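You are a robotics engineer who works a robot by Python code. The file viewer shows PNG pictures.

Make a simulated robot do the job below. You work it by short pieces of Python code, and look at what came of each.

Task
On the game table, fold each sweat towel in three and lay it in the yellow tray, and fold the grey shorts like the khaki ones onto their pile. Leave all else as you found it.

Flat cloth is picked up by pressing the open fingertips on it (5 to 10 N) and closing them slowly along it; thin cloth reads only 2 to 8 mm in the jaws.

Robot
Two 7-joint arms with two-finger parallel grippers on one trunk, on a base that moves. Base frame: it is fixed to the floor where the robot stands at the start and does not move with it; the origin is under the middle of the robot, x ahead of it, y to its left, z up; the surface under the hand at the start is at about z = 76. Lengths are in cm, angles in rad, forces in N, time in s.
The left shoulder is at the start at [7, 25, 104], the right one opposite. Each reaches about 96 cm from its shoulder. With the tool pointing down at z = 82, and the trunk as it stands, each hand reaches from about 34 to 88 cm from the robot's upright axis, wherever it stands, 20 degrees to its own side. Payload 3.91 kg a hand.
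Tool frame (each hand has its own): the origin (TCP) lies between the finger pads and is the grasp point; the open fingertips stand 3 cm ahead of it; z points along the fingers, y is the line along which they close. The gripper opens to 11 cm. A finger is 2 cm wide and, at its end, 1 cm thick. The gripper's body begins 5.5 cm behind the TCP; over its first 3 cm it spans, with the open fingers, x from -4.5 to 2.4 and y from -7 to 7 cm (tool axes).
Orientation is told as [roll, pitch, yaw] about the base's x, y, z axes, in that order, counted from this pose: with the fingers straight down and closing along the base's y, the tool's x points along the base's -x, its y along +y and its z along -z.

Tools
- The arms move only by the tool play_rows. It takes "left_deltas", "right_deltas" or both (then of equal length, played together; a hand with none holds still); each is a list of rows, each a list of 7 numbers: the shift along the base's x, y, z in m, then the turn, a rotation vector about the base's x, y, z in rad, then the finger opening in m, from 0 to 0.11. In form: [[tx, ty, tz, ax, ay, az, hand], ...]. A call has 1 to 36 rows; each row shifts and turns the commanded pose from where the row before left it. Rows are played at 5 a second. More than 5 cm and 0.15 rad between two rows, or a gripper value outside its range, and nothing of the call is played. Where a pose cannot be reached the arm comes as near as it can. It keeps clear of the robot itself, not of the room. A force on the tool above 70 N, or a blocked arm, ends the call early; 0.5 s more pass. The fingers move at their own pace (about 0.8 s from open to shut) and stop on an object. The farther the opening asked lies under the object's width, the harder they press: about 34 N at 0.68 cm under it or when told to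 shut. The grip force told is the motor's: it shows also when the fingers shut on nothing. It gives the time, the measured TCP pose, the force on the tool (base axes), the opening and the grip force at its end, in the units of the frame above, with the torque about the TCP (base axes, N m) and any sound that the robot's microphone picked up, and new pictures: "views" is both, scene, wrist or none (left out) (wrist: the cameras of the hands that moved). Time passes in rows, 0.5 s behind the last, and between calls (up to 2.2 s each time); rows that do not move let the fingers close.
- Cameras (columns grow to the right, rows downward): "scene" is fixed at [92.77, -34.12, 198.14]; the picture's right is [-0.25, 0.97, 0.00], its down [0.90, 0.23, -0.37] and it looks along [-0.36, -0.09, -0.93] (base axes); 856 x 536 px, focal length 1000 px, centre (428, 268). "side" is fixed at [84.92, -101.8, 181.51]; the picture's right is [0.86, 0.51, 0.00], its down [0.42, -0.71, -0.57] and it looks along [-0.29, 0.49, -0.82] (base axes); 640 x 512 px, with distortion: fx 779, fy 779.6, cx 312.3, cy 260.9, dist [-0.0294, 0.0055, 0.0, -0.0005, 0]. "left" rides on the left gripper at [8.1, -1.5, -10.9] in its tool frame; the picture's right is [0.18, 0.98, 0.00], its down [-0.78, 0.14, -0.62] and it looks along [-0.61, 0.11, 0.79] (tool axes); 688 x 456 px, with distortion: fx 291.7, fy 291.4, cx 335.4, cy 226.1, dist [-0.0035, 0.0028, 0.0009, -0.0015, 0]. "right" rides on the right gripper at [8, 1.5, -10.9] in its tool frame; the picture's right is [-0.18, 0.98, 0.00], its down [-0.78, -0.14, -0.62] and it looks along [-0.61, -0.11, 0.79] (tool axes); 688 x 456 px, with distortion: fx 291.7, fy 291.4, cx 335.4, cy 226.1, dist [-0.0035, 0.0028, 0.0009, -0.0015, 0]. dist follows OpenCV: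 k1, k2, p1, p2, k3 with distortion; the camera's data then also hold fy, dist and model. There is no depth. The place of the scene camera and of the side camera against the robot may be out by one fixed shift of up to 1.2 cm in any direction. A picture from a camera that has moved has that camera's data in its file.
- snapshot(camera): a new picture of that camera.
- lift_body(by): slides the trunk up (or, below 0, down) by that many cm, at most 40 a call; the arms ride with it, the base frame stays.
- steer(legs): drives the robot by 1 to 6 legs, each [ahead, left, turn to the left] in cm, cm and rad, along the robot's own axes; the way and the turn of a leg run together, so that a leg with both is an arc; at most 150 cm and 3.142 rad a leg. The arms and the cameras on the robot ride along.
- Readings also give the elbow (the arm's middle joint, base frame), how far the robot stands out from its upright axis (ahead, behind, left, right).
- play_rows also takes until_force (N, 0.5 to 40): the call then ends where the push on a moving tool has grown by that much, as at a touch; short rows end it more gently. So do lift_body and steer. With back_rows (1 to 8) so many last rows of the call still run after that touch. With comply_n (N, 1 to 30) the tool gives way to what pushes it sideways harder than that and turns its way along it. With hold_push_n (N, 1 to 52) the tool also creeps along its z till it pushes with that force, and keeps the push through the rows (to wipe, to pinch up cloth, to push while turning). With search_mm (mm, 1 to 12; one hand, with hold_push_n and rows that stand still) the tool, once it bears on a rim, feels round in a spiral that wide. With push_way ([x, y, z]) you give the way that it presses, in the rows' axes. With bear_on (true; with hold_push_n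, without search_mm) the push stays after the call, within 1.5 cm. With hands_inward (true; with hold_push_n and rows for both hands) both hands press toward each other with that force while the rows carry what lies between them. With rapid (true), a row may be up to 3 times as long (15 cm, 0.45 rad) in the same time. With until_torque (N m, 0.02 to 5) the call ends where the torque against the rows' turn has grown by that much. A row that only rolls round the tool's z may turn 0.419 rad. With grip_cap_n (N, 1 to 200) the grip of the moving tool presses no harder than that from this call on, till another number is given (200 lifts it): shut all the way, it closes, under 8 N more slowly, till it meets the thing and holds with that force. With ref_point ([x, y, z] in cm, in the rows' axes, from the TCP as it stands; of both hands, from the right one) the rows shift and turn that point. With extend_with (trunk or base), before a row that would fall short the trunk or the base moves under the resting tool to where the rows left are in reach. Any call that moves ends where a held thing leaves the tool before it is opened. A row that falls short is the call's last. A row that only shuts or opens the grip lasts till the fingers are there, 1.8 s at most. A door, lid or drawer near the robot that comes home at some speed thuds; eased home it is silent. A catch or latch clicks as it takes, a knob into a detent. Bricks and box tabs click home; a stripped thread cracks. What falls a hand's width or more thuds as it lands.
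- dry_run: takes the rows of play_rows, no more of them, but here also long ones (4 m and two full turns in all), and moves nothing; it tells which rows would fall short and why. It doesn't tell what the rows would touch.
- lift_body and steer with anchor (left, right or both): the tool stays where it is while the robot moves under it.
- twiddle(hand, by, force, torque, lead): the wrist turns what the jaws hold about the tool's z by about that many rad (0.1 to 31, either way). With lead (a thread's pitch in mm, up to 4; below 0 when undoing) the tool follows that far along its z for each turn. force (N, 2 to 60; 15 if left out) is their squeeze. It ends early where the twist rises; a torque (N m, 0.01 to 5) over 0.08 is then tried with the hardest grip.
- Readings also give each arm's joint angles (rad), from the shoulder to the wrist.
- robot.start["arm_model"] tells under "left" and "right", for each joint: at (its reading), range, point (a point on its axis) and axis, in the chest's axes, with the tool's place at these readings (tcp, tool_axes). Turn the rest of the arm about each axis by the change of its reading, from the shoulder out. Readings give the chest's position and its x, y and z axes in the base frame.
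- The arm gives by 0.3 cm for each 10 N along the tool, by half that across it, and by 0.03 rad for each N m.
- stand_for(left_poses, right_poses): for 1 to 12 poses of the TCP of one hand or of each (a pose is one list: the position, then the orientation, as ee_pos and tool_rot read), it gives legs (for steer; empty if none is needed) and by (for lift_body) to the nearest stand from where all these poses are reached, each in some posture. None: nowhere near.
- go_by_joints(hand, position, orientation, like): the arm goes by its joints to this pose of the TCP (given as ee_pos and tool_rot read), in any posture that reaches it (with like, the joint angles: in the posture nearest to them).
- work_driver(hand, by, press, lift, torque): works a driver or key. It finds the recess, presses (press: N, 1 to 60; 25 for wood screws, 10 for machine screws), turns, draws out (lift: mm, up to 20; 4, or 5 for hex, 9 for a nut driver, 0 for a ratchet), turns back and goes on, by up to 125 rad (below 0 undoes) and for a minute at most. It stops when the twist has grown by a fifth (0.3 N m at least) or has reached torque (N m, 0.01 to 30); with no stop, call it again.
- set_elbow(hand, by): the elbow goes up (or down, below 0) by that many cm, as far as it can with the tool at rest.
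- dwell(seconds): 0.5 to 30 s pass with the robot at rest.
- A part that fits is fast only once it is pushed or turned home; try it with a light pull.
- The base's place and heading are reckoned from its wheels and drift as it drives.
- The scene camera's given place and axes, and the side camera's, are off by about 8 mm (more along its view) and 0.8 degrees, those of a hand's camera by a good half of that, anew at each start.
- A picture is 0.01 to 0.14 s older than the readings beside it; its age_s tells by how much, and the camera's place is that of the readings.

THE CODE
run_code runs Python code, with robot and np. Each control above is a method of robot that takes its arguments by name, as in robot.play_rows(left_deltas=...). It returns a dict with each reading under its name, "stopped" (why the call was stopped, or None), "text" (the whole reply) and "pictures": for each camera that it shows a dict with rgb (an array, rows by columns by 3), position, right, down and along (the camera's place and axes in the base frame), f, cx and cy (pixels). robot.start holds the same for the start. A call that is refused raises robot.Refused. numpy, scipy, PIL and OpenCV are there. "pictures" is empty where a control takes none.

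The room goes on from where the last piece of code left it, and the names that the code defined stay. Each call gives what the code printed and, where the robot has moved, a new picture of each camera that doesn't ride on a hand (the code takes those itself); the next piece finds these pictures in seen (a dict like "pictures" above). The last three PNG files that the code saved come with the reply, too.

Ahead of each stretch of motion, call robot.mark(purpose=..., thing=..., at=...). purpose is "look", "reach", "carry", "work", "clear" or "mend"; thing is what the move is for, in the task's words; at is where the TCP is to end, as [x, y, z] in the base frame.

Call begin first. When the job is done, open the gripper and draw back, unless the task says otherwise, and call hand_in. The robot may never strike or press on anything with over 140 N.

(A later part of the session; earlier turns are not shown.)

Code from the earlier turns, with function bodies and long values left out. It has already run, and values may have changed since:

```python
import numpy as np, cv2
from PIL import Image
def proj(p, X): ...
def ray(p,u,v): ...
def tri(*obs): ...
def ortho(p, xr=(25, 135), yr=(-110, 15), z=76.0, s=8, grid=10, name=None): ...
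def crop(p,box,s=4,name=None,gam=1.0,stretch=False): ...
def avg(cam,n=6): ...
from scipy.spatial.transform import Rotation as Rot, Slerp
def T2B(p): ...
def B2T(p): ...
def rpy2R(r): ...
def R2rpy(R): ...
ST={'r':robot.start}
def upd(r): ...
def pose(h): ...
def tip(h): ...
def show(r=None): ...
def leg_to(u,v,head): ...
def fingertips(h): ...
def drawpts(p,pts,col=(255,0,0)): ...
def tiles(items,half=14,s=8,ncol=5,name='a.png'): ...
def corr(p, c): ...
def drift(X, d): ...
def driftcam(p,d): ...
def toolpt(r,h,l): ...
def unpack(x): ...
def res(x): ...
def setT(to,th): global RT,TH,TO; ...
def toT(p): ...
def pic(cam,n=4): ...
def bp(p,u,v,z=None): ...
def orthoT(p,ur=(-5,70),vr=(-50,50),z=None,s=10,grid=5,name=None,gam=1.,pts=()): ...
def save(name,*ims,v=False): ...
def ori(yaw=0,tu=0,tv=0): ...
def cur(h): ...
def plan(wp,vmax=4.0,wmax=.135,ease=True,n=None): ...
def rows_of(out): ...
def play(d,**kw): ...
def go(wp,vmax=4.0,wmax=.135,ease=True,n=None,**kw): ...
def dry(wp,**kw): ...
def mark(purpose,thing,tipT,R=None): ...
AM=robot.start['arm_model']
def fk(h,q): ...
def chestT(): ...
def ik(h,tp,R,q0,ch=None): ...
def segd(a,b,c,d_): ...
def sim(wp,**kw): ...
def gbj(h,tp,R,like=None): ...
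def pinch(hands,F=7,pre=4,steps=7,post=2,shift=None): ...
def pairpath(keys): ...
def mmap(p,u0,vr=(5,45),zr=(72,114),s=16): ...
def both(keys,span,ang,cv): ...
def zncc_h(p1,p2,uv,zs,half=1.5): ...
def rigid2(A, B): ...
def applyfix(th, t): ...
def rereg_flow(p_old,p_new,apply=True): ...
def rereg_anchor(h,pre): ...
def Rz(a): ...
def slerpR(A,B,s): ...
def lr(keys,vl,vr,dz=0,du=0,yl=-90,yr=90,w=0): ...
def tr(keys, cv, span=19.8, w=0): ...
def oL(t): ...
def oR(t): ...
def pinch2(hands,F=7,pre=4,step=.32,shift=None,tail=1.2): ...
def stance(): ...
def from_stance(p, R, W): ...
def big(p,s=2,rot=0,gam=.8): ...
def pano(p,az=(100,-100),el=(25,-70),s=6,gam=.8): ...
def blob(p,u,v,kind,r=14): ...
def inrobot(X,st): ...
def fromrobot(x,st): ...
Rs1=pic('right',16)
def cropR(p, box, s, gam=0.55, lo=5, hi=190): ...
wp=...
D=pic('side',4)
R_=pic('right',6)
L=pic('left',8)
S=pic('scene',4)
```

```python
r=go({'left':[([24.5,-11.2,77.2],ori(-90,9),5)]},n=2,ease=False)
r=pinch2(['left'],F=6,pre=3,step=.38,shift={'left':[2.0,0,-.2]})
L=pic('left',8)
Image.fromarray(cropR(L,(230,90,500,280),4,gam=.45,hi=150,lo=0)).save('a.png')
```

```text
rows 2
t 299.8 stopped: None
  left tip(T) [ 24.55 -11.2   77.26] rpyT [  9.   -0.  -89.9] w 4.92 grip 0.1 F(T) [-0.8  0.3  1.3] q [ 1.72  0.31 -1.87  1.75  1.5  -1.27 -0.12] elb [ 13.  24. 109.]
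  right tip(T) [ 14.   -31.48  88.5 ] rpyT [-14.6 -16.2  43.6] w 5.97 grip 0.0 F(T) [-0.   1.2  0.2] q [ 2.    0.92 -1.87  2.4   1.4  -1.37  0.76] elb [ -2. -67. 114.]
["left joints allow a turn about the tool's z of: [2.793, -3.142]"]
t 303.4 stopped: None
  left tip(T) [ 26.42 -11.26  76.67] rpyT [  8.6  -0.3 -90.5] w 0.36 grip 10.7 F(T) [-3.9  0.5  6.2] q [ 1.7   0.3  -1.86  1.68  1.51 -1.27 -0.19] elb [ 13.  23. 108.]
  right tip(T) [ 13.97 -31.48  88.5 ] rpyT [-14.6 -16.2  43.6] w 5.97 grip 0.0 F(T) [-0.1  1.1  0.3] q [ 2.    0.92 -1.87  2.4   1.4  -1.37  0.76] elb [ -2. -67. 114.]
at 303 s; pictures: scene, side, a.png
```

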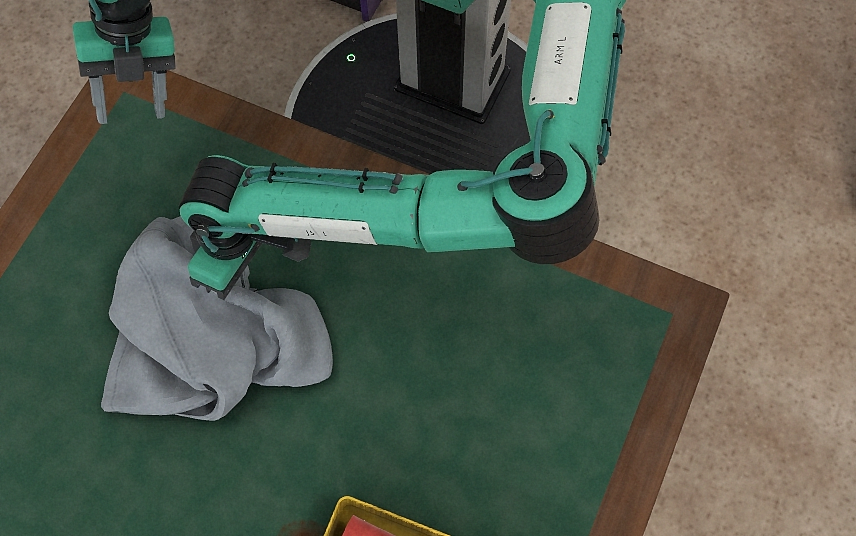

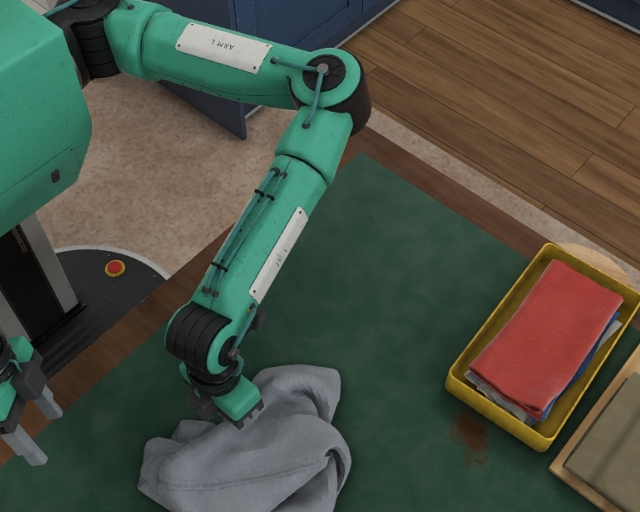

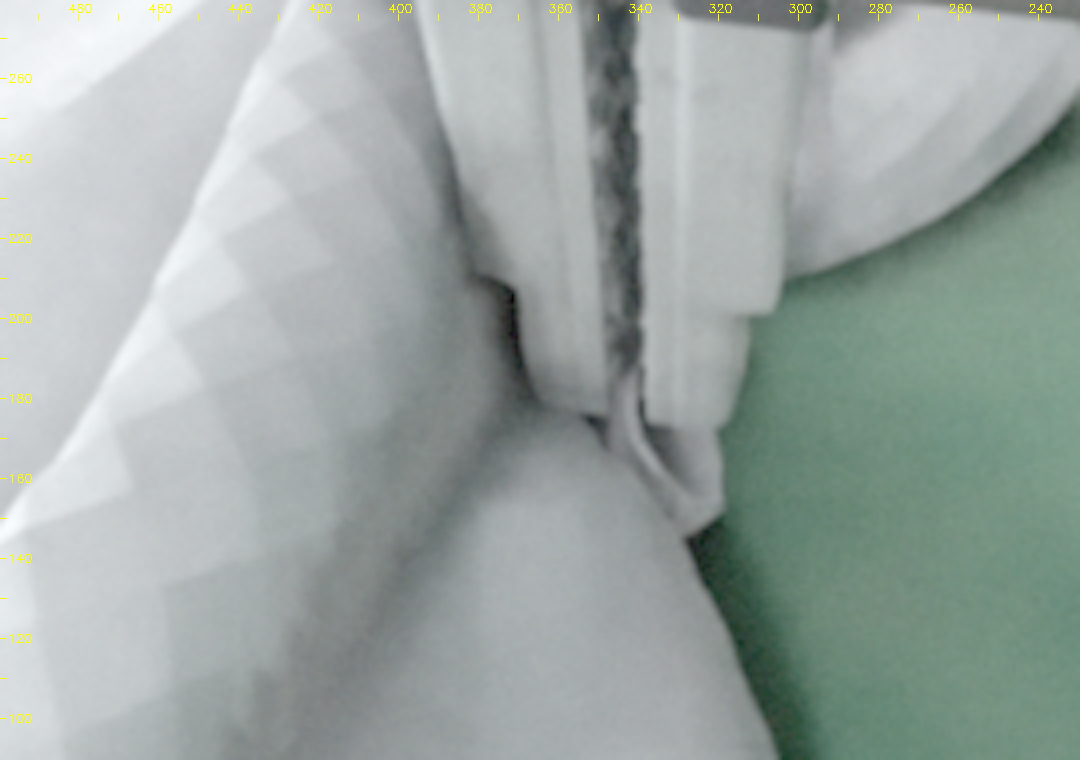

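```python
L=pic('left',16)
Image.fromarray(cropR(L,(305,130,385,220),11,gam=.6,hi=110,lo=10)).save('a.png'); print(ST['r']['text'][:1500])
```

```text
time_s: 303.4
left_ee_pos: [52.61, -70.9, 79.64]
left_tool_rot: [0.15, -0.005, -1.777]
left_contact_force: [-3.7, 1.2, 6.2]
left_moment: [0.06, 0.03, -0.01]
left_width: 0.36
left_grasp_force: 10.7
left_joint angles: [1.695, 0.304, -1.864, 1.679, 1.51, -1.267, -0.19]
left_elbow: [46.6, -34.39, 108.08]
right_ee_pos: [35.78, -88.19, 91.29]
right_tool_rot: [-0.255, -0.283, 0.564]
right_contact_force: [0.1, 1.1, 0.3]
right_moment: [-0.14, 0.03, -0.06]
right_width: 5.97
right_grasp_force: 0.0
right_joint angles: [2.004, 0.92, -1.866, 2.395, 1.403, -1.372, 0.761]
right_elbow: [14.19, -120.5, 114.22]
left joints allow a turn about the tool's z of: [2.793, -3.142]
trunk travel left (down, up): [-47.4, 46.6]
robot x, y, heading: [-4.86, -60.08, -0.196]
stands out: [63.0, 29.0, 42.0, 63.0]
chest position: [-4.61, -60.06, 103.88]
chest axes: [[0.9806, -0.1961, -0.0029], [0.1961, 0.9806, 0.0008], [0.0027, -0.0014, 1.0]]
at 303 s; pictures: a.png
```

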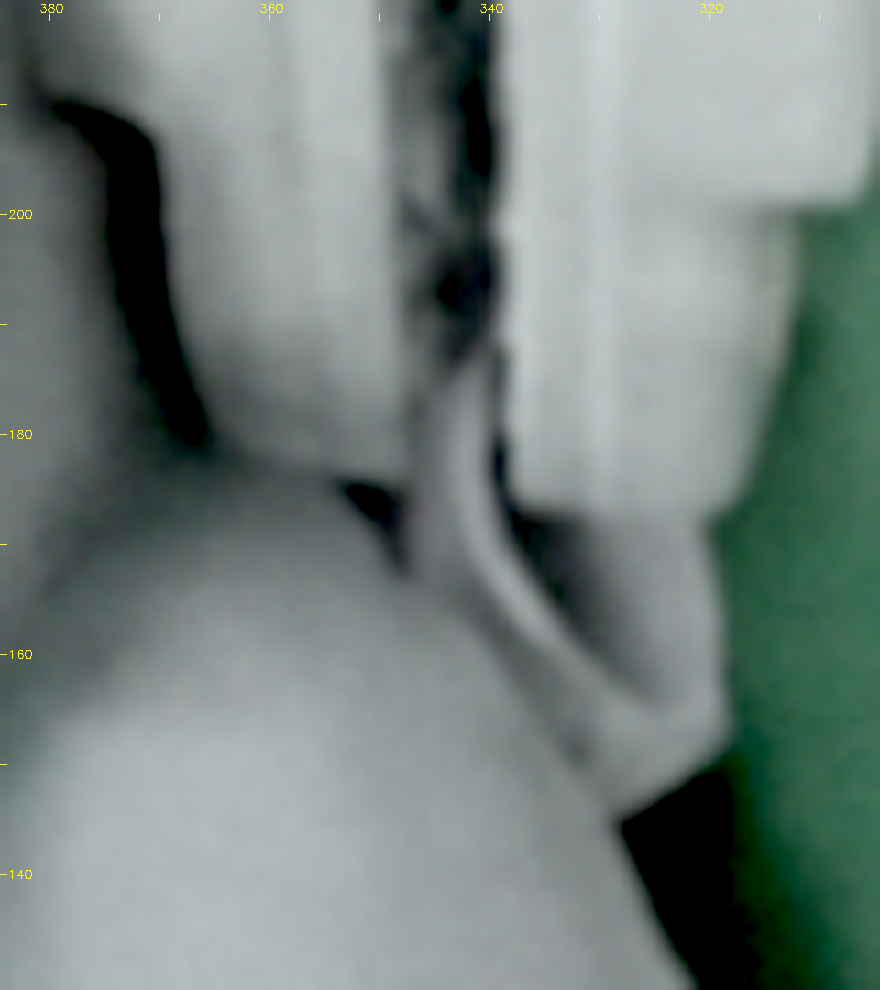

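```python
print(S['position'],D['position'])
for X in([32,-2,126],[32,-8,110],[32,-12,95],[40,-12,126],[40,-16,110],[40,-20,95],[30,-10,80]): print(X,proj(S,np.array(X,float)).round(0),proj(D,np.array(X,float)).round(0))
wp={'left':[([25.3,-11.2,79],ori(-90,9),0),([23,-10,87],ori(-90,12),0),([26,-6,106],ori(-90,24),0),([33,-3,127],ori(-90,36),0)],
    'right':[([14.5,-32,89.5],ori(45,21,3),6),([17,-34,93],ori(58,16,18),6),([25,-35,99],ori(78,6,48),6),([32,-33,102],ori(90,0,72),6)]}
sim(wp); r=dry(wp)
```

```text
[ 58.70797011  31.70659998 199.02381613] [ 64.2101719  -36.61322954 181.88853308]
[32, -2, 126] [197. 179.] [305. 184.]
[32, -8, 110] [180. 233.] [270. 314.]
[32, -12, 95] [181. 275.] [254. 399.]
[40, -12, 126] [ 41. 214.] [296. 301.]
[40, -16, 110] [ 67. 271.] [273. 412.]
[40, -20, 95] [ 82. 308.] [256. 491.]
[30, -10, 80] [231. 312.] [261. 425.]
2  l e0.0 q[ 1.8  0.3 -1.8  1.8  1.5 -1.3 -0.1] elb[ 12.  24. 111.] r e0.0 q[ 2.   1.  -1.8  2.3  1.5 -1.3  0.5] elb[ -6. -70. 113.] gap 23.0
5  l e0.0 q[ 1.9  0.4 -1.7  1.9  1.6 -1.4 -0.1] elb[ 10.  27. 116.] r e0.0 q[ 1.9  1.2 -1.7  2.1  1.8 -1.2 -0.1] elb[ -9. -73. 110.] gap 25.4
8  l e0.0 q[ 2.1  0.4 -1.7  1.8  1.7 -1.5 -0.2] elb[  7.  29. 121.] r e0.0 q[ 1.8  1.2 -1.6  1.9  2.2 -1.1 -0.6] elb[ -8. -73. 108.] gap 28.5
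11  l e0.0 q[ 2.2  0.5 -1.6  1.7  1.7 -1.6 -0.4] elb[  5.  29. 125.] r e0.0 q[ 1.7  1.1 -1.5  1.7  2.4 -1.1 -1. ] elb[ -6. -71. 106.] gap 32.3
14  l e0.0 q[ 2.3  0.4 -1.6  1.4  1.7 -1.6 -0.5] elb[  3.  27. 128.] r e0.0 q[ 1.6  1.  -1.4  1.5  2.6 -1.2 -1.2] elb[ -3. -70. 104.] gap 37.0
16  l e0.0 q[ 2.3  0.4 -1.6  1.3  1.7 -1.6 -0.6] elb[  3.  26. 129.] r e0.0 q[ 1.5  1.  -1.4  1.5  2.7 -1.2 -1.3] elb[ -2. -69. 103.] gap 39.1
16 every row is in reach
at 303 s; pictures: scene, side
```

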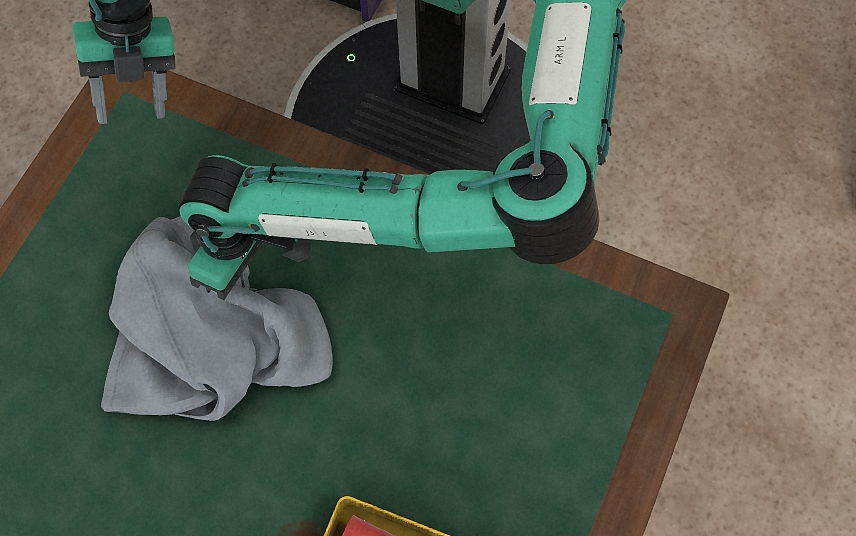

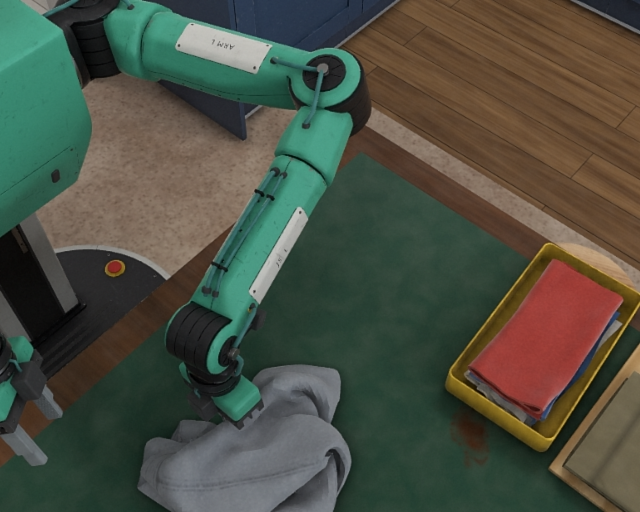

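```python
mark('work','grey shorts',[33,-3,127],ori(-90,36))
r=go(wp,vmax=2.6)
S=pic('scene',4);D=pic('side',4);L=pic('left',4);R_=pic('right',6)
save('a.png',R_['rgb'][::-1,::-1].copy(),L['rgb'][::-1,::-1].copy())
```

```text
rows 22
t 308.6 stopped: None
  left tip(T) [ 33.18  -3.05 126.72] rpyT [ 36.3  -0.2 -89.7] w 0.23 grip 6.1 F(T) [ 0.2 -0.2 -2.4] q [ 2.31  0.38 -1.57  1.34  1.65 -1.63 -0.6 ] elb [  3.  26. 129.]
  right tip(T) [ 32.   -33.03 101.99] rpyT [ -1.1 -72.1  91. ] w 5.97 grip 0.0 F(T) [ 2.2 -0.3 -3. ] q [ 1.48  0.98 -1.3   1.47  2.64 -1.18 -1.23] elb [ -2. -69. 102.]
["left joints allow a turn about the tool's z of: [2.269, -3.665]", "right joints allow a turn about the tool's z of: [4.363, -1.92]"]
at 309 s; pictures: scene, side, a.png
```

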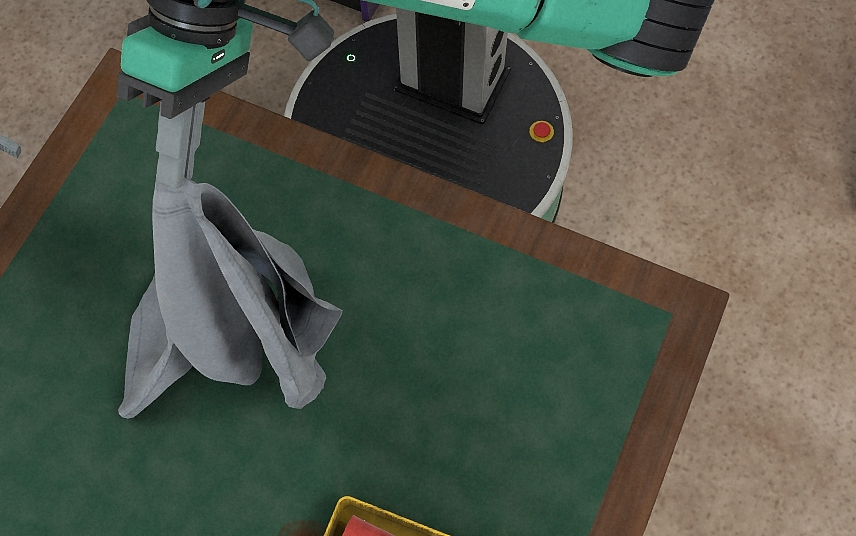

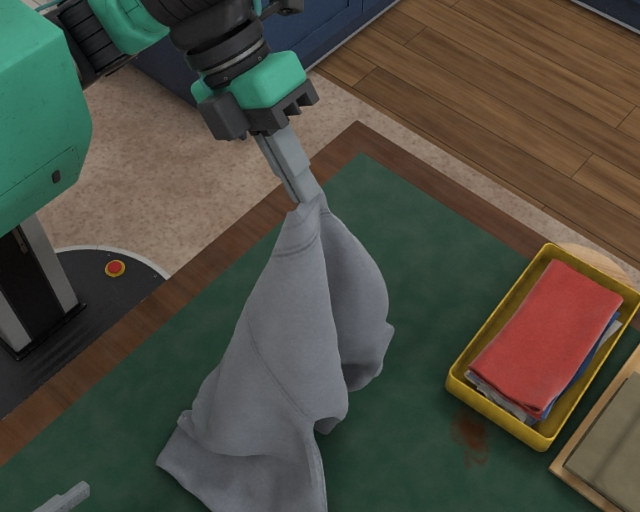

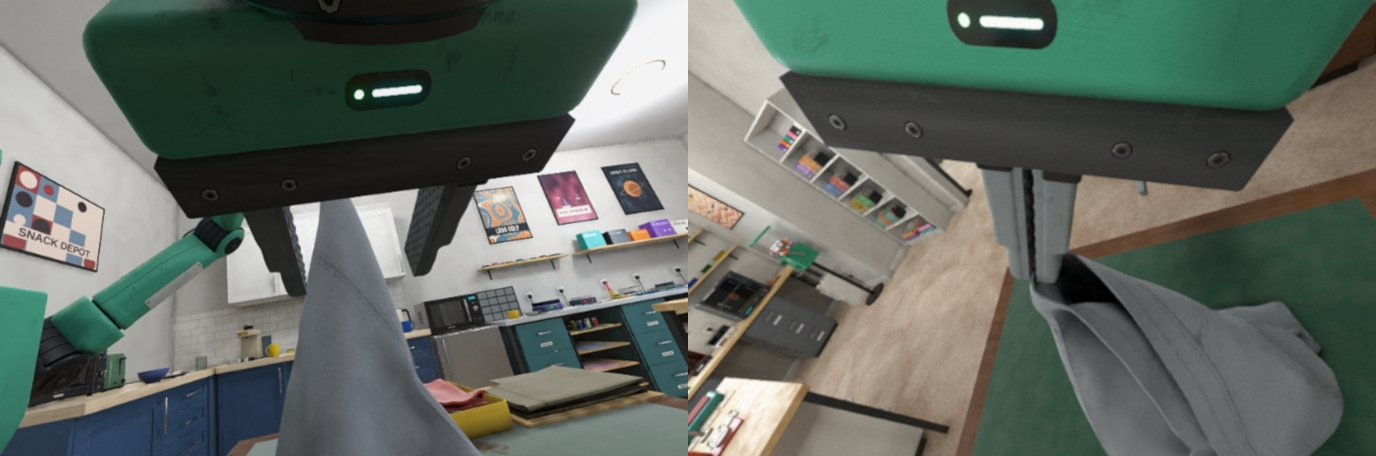

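```python
S=pic('scene',10);D=pic('side',10);L=pic('left',10)
crop(S,(110,160,360,430),4,'a.png',gam=.75); crop(D,(150,180,410,512),3,'b.png',gam=.8)
Image.fromarray(cropR(L,(20,0,380,230),3,gam=.6,hi=170)).save('c.png')
```

```text
at 312 s; pictures: a.png, b.png, c.png
```

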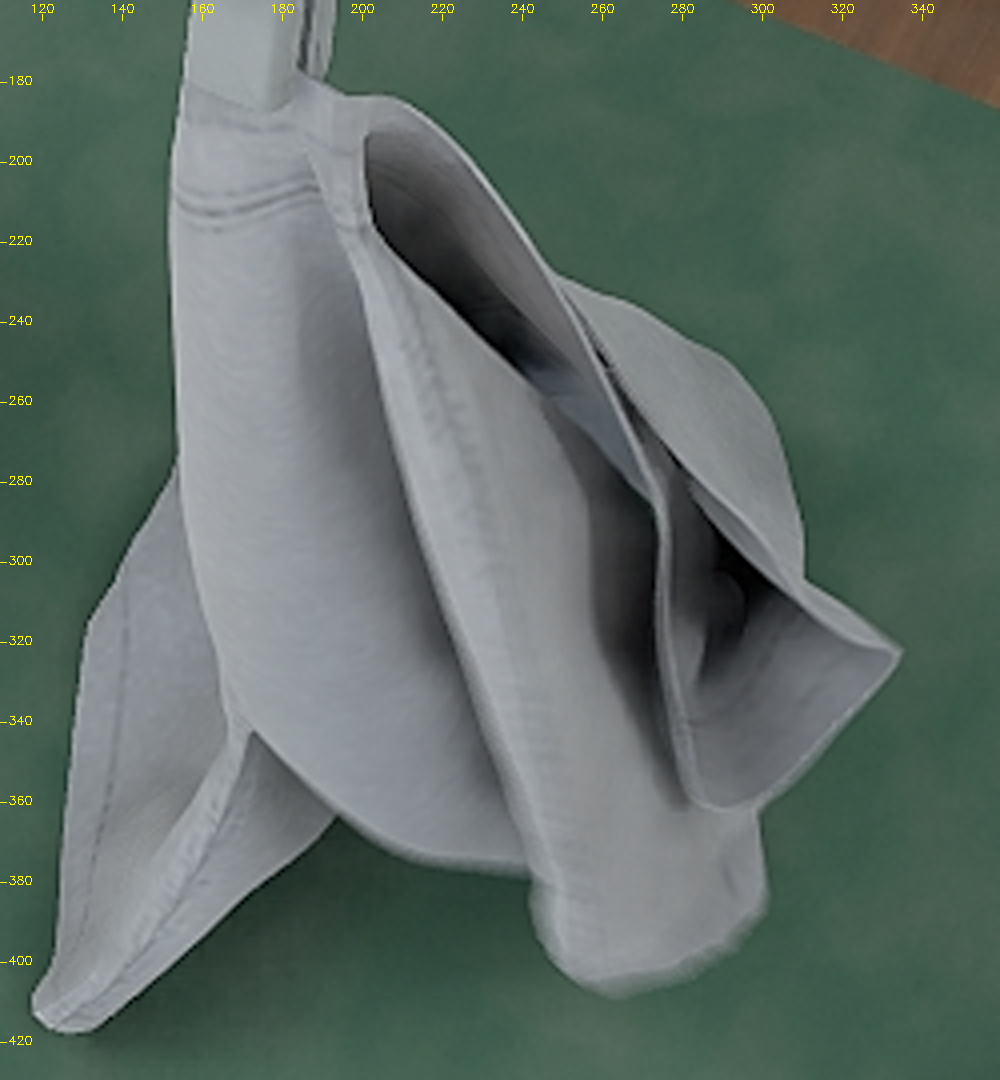

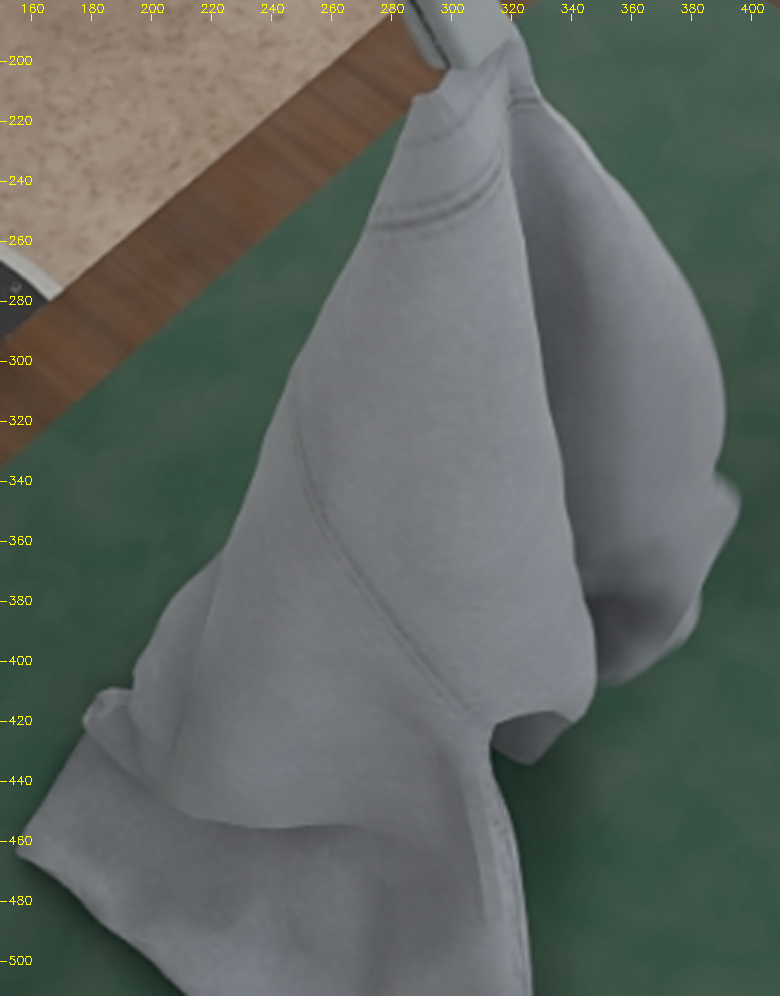

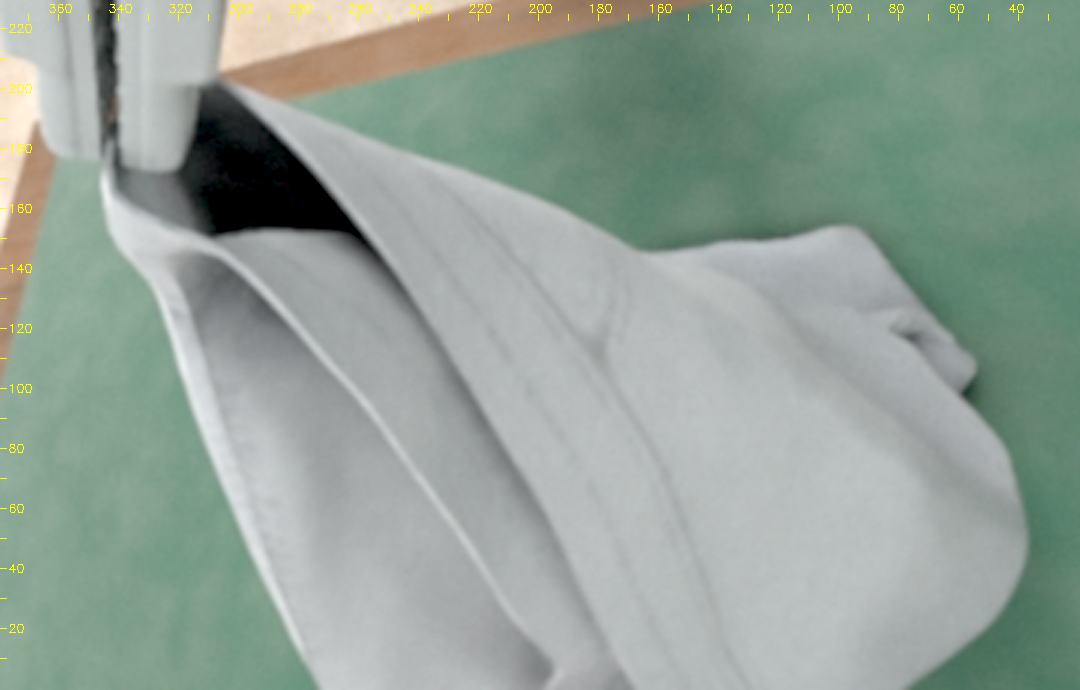

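```python
show(); A_=cur('left')[0]
for z in(88,92,96,100,104,108):
    X=bp(S,335,322,z); print(z,X.round(1),'dist',np.linalg.norm(X-A_).round(1),'side',proj(D,X).round(0),'left',proj(L,X).round(0),'right',proj(R_,X).round(0),'| fold',bp(S,291,362,z).round(1))
print('crotch',tri((S,170,342),(D,313,421)))
print('hem corner',tri((S,298,385),(D,396,345)), tri((S,262,407),(D,380,390)))
print('centre seam/band',tri((L,180,110),(S,262,238)))
```

```text
t 308.6 stopped: None
  left tip(T) [ 33.18  -3.05 126.72] rpyT [ 36.3  -0.2 -89.7] w 0.23 grip 6.1 F(T) [ 0.2 -0.2 -2.4] q [ 2.31  0.38 -1.57  1.34  1.65 -1.63 -0.6 ] elb [  3.  26. 129.]
  right tip(T) [ 32.   -33.03 101.99] rpyT [ -1.1 -72.1  91. ] w 5.97 grip 0.0 F(T) [ 2.2 -0.3 -3. ] q [ 1.48  0.98 -1.3   1.47  2.64 -1.18 -1.23] elb [ -2. -69. 102.]
88 [28.   4.7 88. ] dist 39.8 side [320. 319.] left [ 95. -47.] right [358.  46.] | fold [34.5  2.2 88. ]
92 [29.1  5.6 92. ] dist 36.0 side [331. 304.] left [111. -56.] right [355.  76.] | fold [35.4  3.2 92. ]
96 [30.2  6.6 96. ] dist 32.3 side [342. 288.] left [129. -66.] right [352. 103.] | fold [36.2  4.3 96. ]
100 [ 31.3   7.6 100. ] dist 28.8 side [355. 271.] left [151. -79.] right [349. 127.] | fold [ 37.1   5.4 100. ]
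104 [ 32.4   8.6 104. ] dist 25.5 side [368. 253.] left [178. -94.] right [346. 149.] | fold [ 38.    6.4 104. ]
108 [ 33.5   9.5 108. ] dist 22.6 side [382. 233.] left [ 211. -112.] right [344. 170.] | fold [ 38.9   7.5 108. ]
crotch (array([39.26404905, -9.29919612, 94.57499887]), [np.float64(0.08026163508891992), np.float64(0.08026163508892734)])
hem corner (array([38.88404641,  5.75635672, 93.66427694]), [np.float64(1.1301134622936668), np.float64(1.130113462293667)]) (array([40.85985765,  1.71529231, 88.21148041]), [np.float64(0.23118241913106513), np.float64(0.23118241913106127)])
centre seam/band (array([ 29.19137505,  -2.10590438, 110.30611996]), [np.float64(1.7433901121009103), np.float64(1.7433901121009099)])
at 312 s; pictures: none, as the robot has not moved
```

```python
mark('work','grey shorts',[33,-3,146],ori(-90,36))
r=upd(robot.lift_body(by=19)); show()
S=pic('scene',3);D=pic('side',3);L=pic('left',3);R_=pic('right',3)
save('a.png',R_['rgb'][::-1,::-1].copy(),L['rgb'][::-1,::-1].copy())
```

```text
t 315.1 stopped: None
  left tip(T) [ 33.27  -3.06 145.63] rpyT [ 36.3  -0.2 -89.7] w 0.23 grip 6.5 F(T) [ 0.1  0.1 -2.8] q [ 2.31  0.38 -1.57  1.34  1.65 -1.63 -0.6 ] elb [  3.  26. 148.]
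  right tip(T) [ 32.11 -33.09 120.86] rpyT [ -1.  -72.1  90.9] w 5.97 grip 0.1 F(T) [ 2.5 -0.1 -3.2] q [ 1.48  0.98 -1.3   1.47  2.64 -1.18 -1.23] elb [ -2. -69. 121.]
at 315 s; pictures: scene, side, a.png
```

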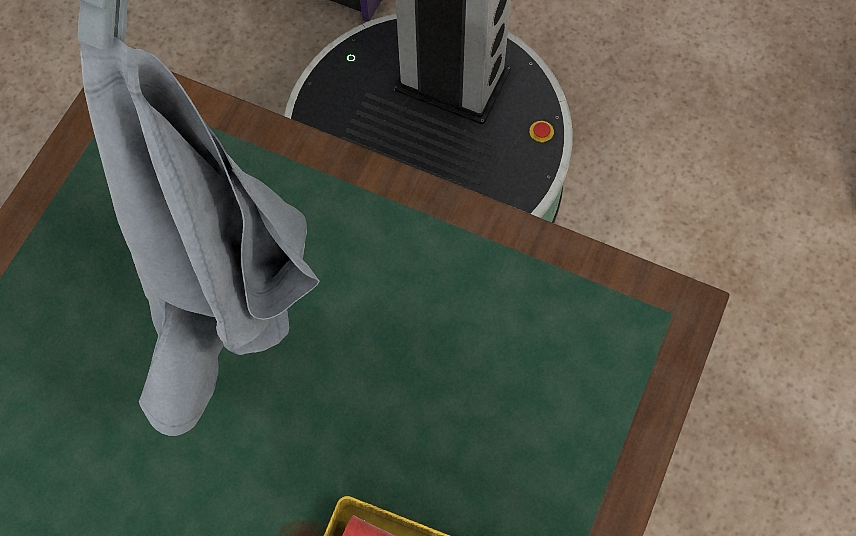

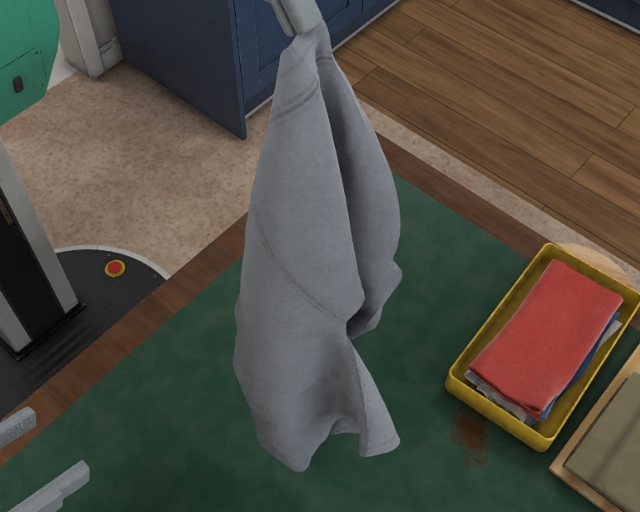

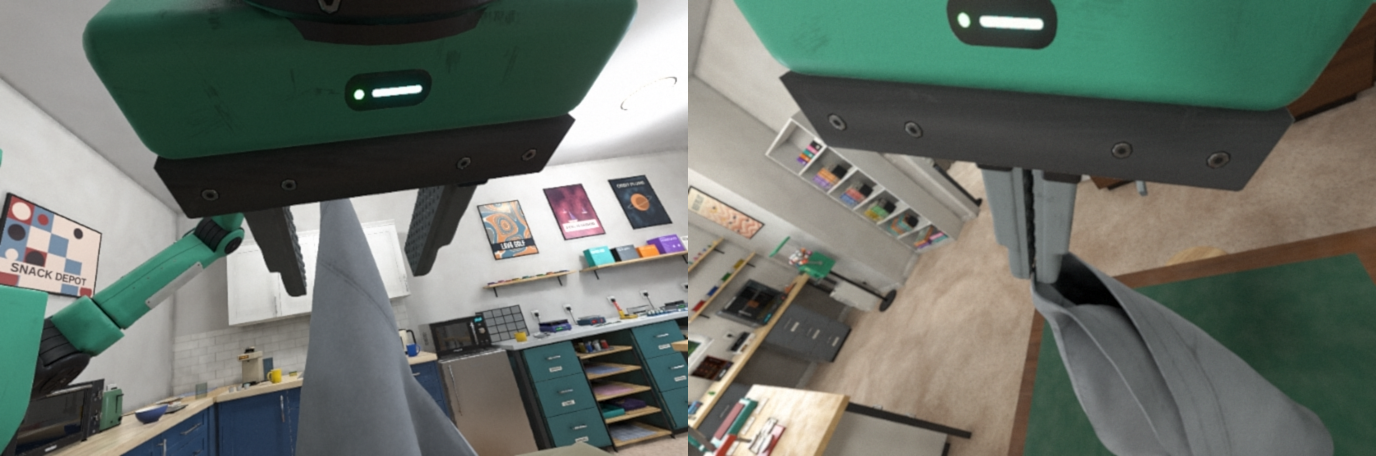

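```python
S2=pic('scene',10);D2=pic('side',6);L2=pic('left',6)
crop(S2,(170,140,340,370),5,'a.png',gam=.7)
A_=cur('left')[0]
for z in(108,111,114,117,120):
    X=bp(S2,319,281,z); print(z,X.round(1),'dist',np.linalg.norm(X-A_).round(1),'side',proj(D2,X).round(0),'left',proj(L2,X).round(0),'| fold',bp(S2,260,319,z).round(1))
# the hang moved up 18.9 as a whole: two scene views give a rough depth
Sx=dict(S2); Sx['position']=S2['position']+np.array([.09,0,18.91])
print(tri((S2,319,281),(Sx,335,322)), tri((S2,260,319),(Sx,291,362)))
```

```text
108 [ 30.4   6.2 108. ] dist 38.9 side [343. 236.] left [120. -59.] | fold [ 36.2   2.8 108. ]
111 [ 31.3   7.  111. ] dist 36.1 side [355. 221.] left [134. -68.] | fold [ 37.    3.7 111. ]
114 [ 32.2   7.9 114. ] dist 33.5 side [367. 204.] left [150. -77.] | fold [ 37.7   4.7 114. ]
117 [ 33.2   8.7 117. ] dist 31.0 side [380. 186.] left [168. -88.] | fold [ 38.5   5.6 117. ]
120 [ 34.1   9.6 120. ] dist 28.6 side [394. 168.] left [ 189. -100.] | fold [ 39.2   6.6 120. ]
(array([16.13677388, -6.24545791, 62.92952648]), [np.float64(0.2678469121699419), np.float64(0.26784691216994044)]) (array([31.91089797, -1.92047084, 92.44803479]), [np.float64(0.5429692162535398), np.float64(0.5429692162535313)])
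at 318 s; pictures: a.png
```

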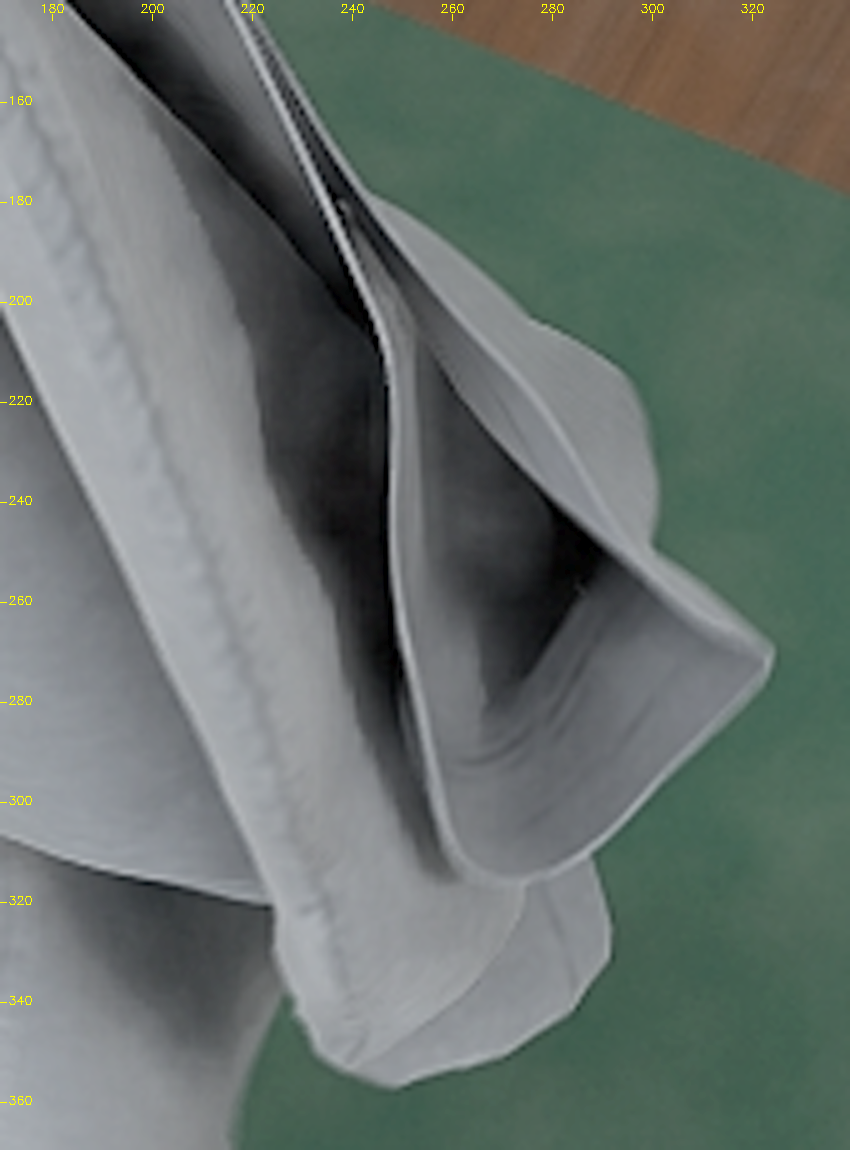

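```python
wp={'left':[([31,0,145],ori(-50,26),0),([28,3,144],ori(10,14),0),([26,4,143.5],ori(70,8),0)]}
sim(wp); r=dry(wp)
print(AM['left']['range'])
```

```text
2  l e0.0 q[ 2.3  0.4 -1.6  1.3  1.7 -1.7 -0.4] elb[  3.  26. 148.] r e0.0 q[ 1.5  1.  -1.3  1.5  2.6 -1.2 -1.2] elb[ -1. -69. 121.] gap 39.5
5  l e0.0 q[ 2.3  0.4 -1.6  1.3  1.8 -1.7 -0.1] elb[  2.  27. 148.] r e0.0 q[ 1.5  1.  -1.3  1.5  2.6 -1.2 -1.2] elb[ -1. -69. 121.] gap 40.7
8  l e0.0 q[ 2.3  0.4 -1.6  1.3  1.8 -1.8  0.3] elb[  2.  27. 149.] r e0.0 q[ 1.5  1.  -1.3  1.5  2.6 -1.2 -1.2] elb[ -1. -69. 121.] gap 41.6
11  l e0.0 q[ 2.3  0.4 -1.7  1.3  1.9 -1.8  0.6] elb[  1.  28. 149.] r e0.0 q[ 1.5  1.  -1.3  1.5  2.6 -1.2 -1.2] elb[ -1. -69. 121.] gap 42.4
14  l e0.0 q[ 2.4  0.4 -1.7  1.2  2.  -1.8  1. ] elb[  1.  28. 149.] r e0.0 q[ 1.5  1.  -1.3  1.5  2.6 -1.2 -1.2] elb[ -1. -69. 121.] gap 43.1
17  l e0.0 q[ 2.4  0.4 -1.7  1.2  2.1 -1.8  1.4] elb[  0.  28. 150.] r e0.0 q[ 1.5  1.  -1.3  1.5  2.6 -1.2 -1.2] elb[ -1. -69. 121.] gap 43.5
20  l e0.0 q[ 2.4  0.4 -1.8  1.2  2.1 -1.8  1.8] elb[ -0.  28. 150.] r e0.0 q[ 1.5  1.  -1.3  1.5  2.6 -1.2 -1.2] elb[ -1. -69. 121.] gap 43.8
23  l e0.0 q[ 2.4  0.4 -1.8  1.2  2.2 -1.8  2. ] elb[ -1.  28. 151.] r e0.0 q[ 1.5  1.  -1.3  1.5  2.6 -1.2 -1.2] elb[ -1. -69. 121.] gap 43.9
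23 every row is in reach
[[-1.15192, 2.96706], [-0.40143, 2.56563], [-2.56563, 2.56563], [0.03491, 2.51327], [-2.86234, 2.86234], [-2.00713, 2.00713], [-3.00197, 3.00197]]
at 321 s; pictures: scene, side
```

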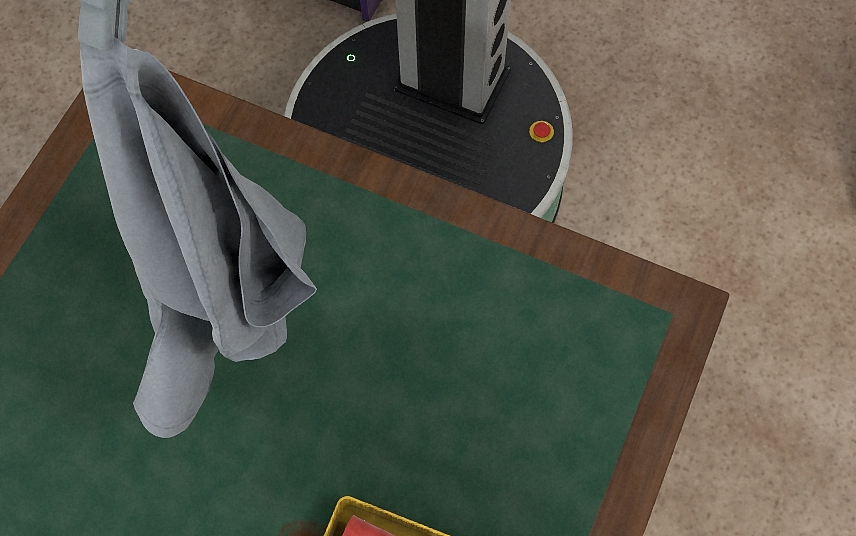

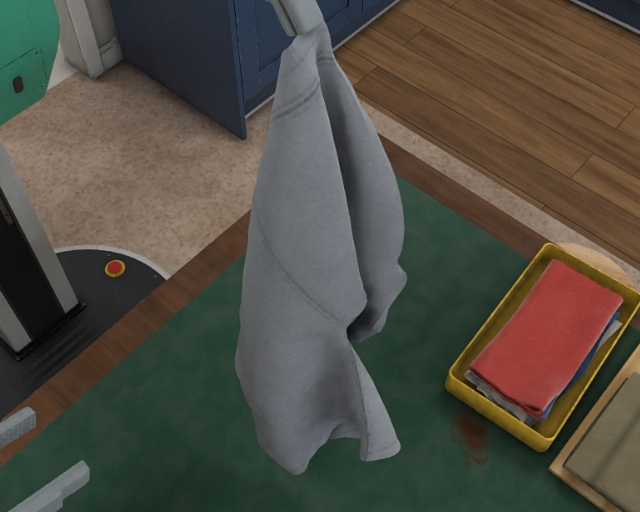

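```python
def oA(az,lean,roll=0): return Rz(az)@ori(0,lean)@Rot.from_euler('z',np.radians(roll)).as_matrix()
wp={'left':[([32,0,145.5],ori(-45,27),0),([31,3,144.5],ori(20,16),0),([30,4,143.5],ori(82,10),0),([30,4,136],ori(90,10),0)],
    'right':[([31,-32,120],oA(86,70),6),([28,-29,118],oA(78,64),6),([25.5,-24,115],oA(70,59),6),([25,-21,113],oA(67,57),6)]}
r=dry(wp,vmax=2.5,wmax=.125)
if 'short' not in r['text']:
    r=go(wp,vmax=2.5,wmax=.125)
    S=pic('scene',2);D=pic('side',2);L=pic('left',2);R_=pic('right',2)
    save('a.png',R_['rgb'][::-1,::-1].copy(),L['rgb'][::-1,::-1].copy())
```

```text
29 every row is in reach
rows 29
t 329.2 stopped: None
  left tip(T) [ 29.94   4.11 136.04] rpyT [-10.    0.1  89.9] w 0.2 grip 6.1 F(T) [ 0.2 -0.1 -2.2] q [ 2.33  0.48 -1.83  1.35  2.06 -1.7   2.4 ] elb [  1.  30. 148.]
  right tip(T) [ 24.92 -20.92 113.16] rpyT [  0.2 -57.4  67. ] w 5.97 grip 0.1 F(T) [ 1.9  1.1 -2.1] q [ 1.66  1.   -1.61  2.07  1.79 -0.58 -0.2 ] elb [ -2. -69. 125.]
["left joints allow a turn about the tool's z of: [5.411, -0.873]", "right joints allow a turn about the tool's z of: [4.014, -2.793]"]
at 329 s; pictures: scene, side, a.png
```

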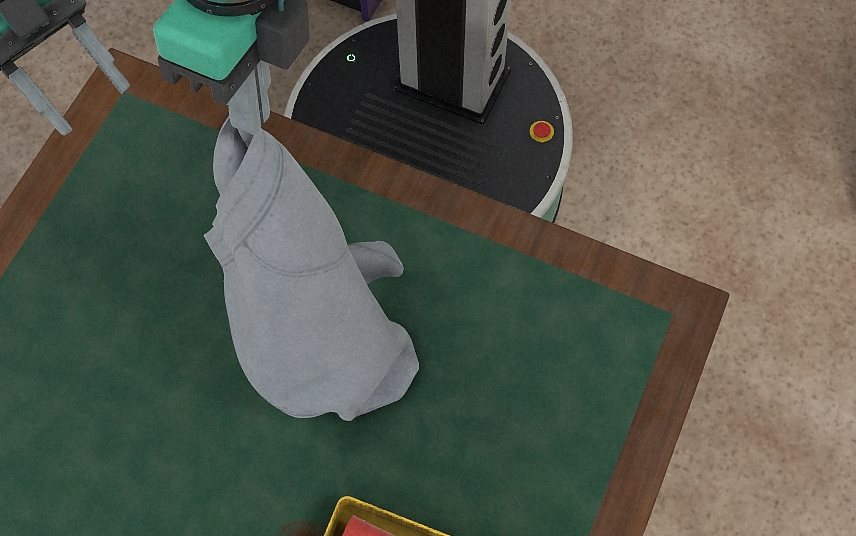

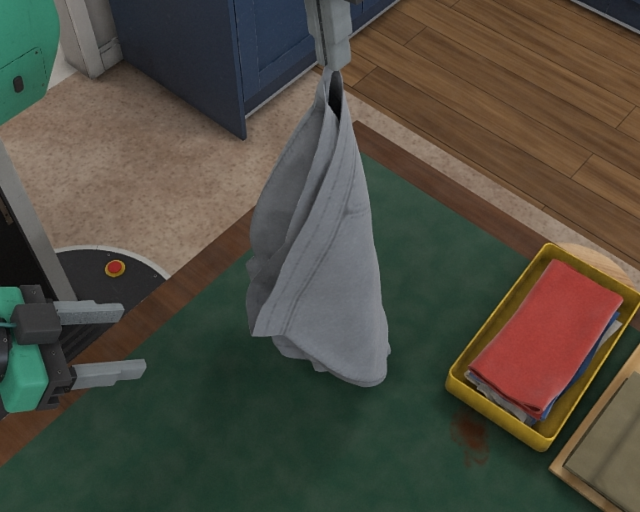

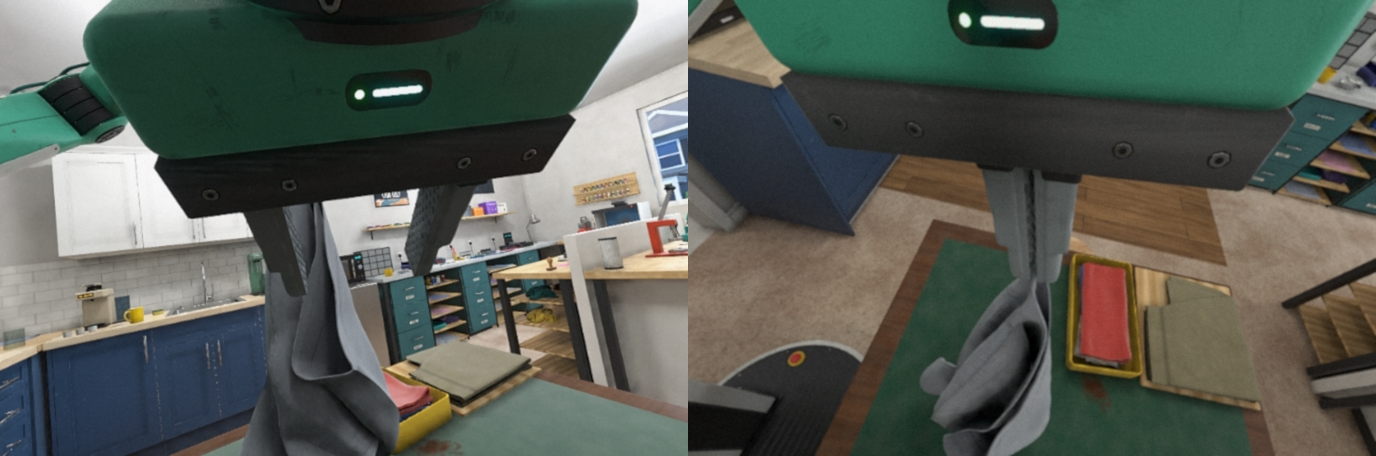

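```python
S=pic('scene',6);D=pic('side',6);L=pic('left',6);R_=pic('right',6); Lroom=L
crop(D,(230,220,340,370),6,'a.png',gam=.75); Image.fromarray(cropR(R_,(290,30,430,200),6,gam=.6,hi=150)).save('b.png'); crop(S,(185,170,275,290),7,'c.png',gam=.8)
```

```text
at 332 s; pictures: a.png, b.png, c.png
```

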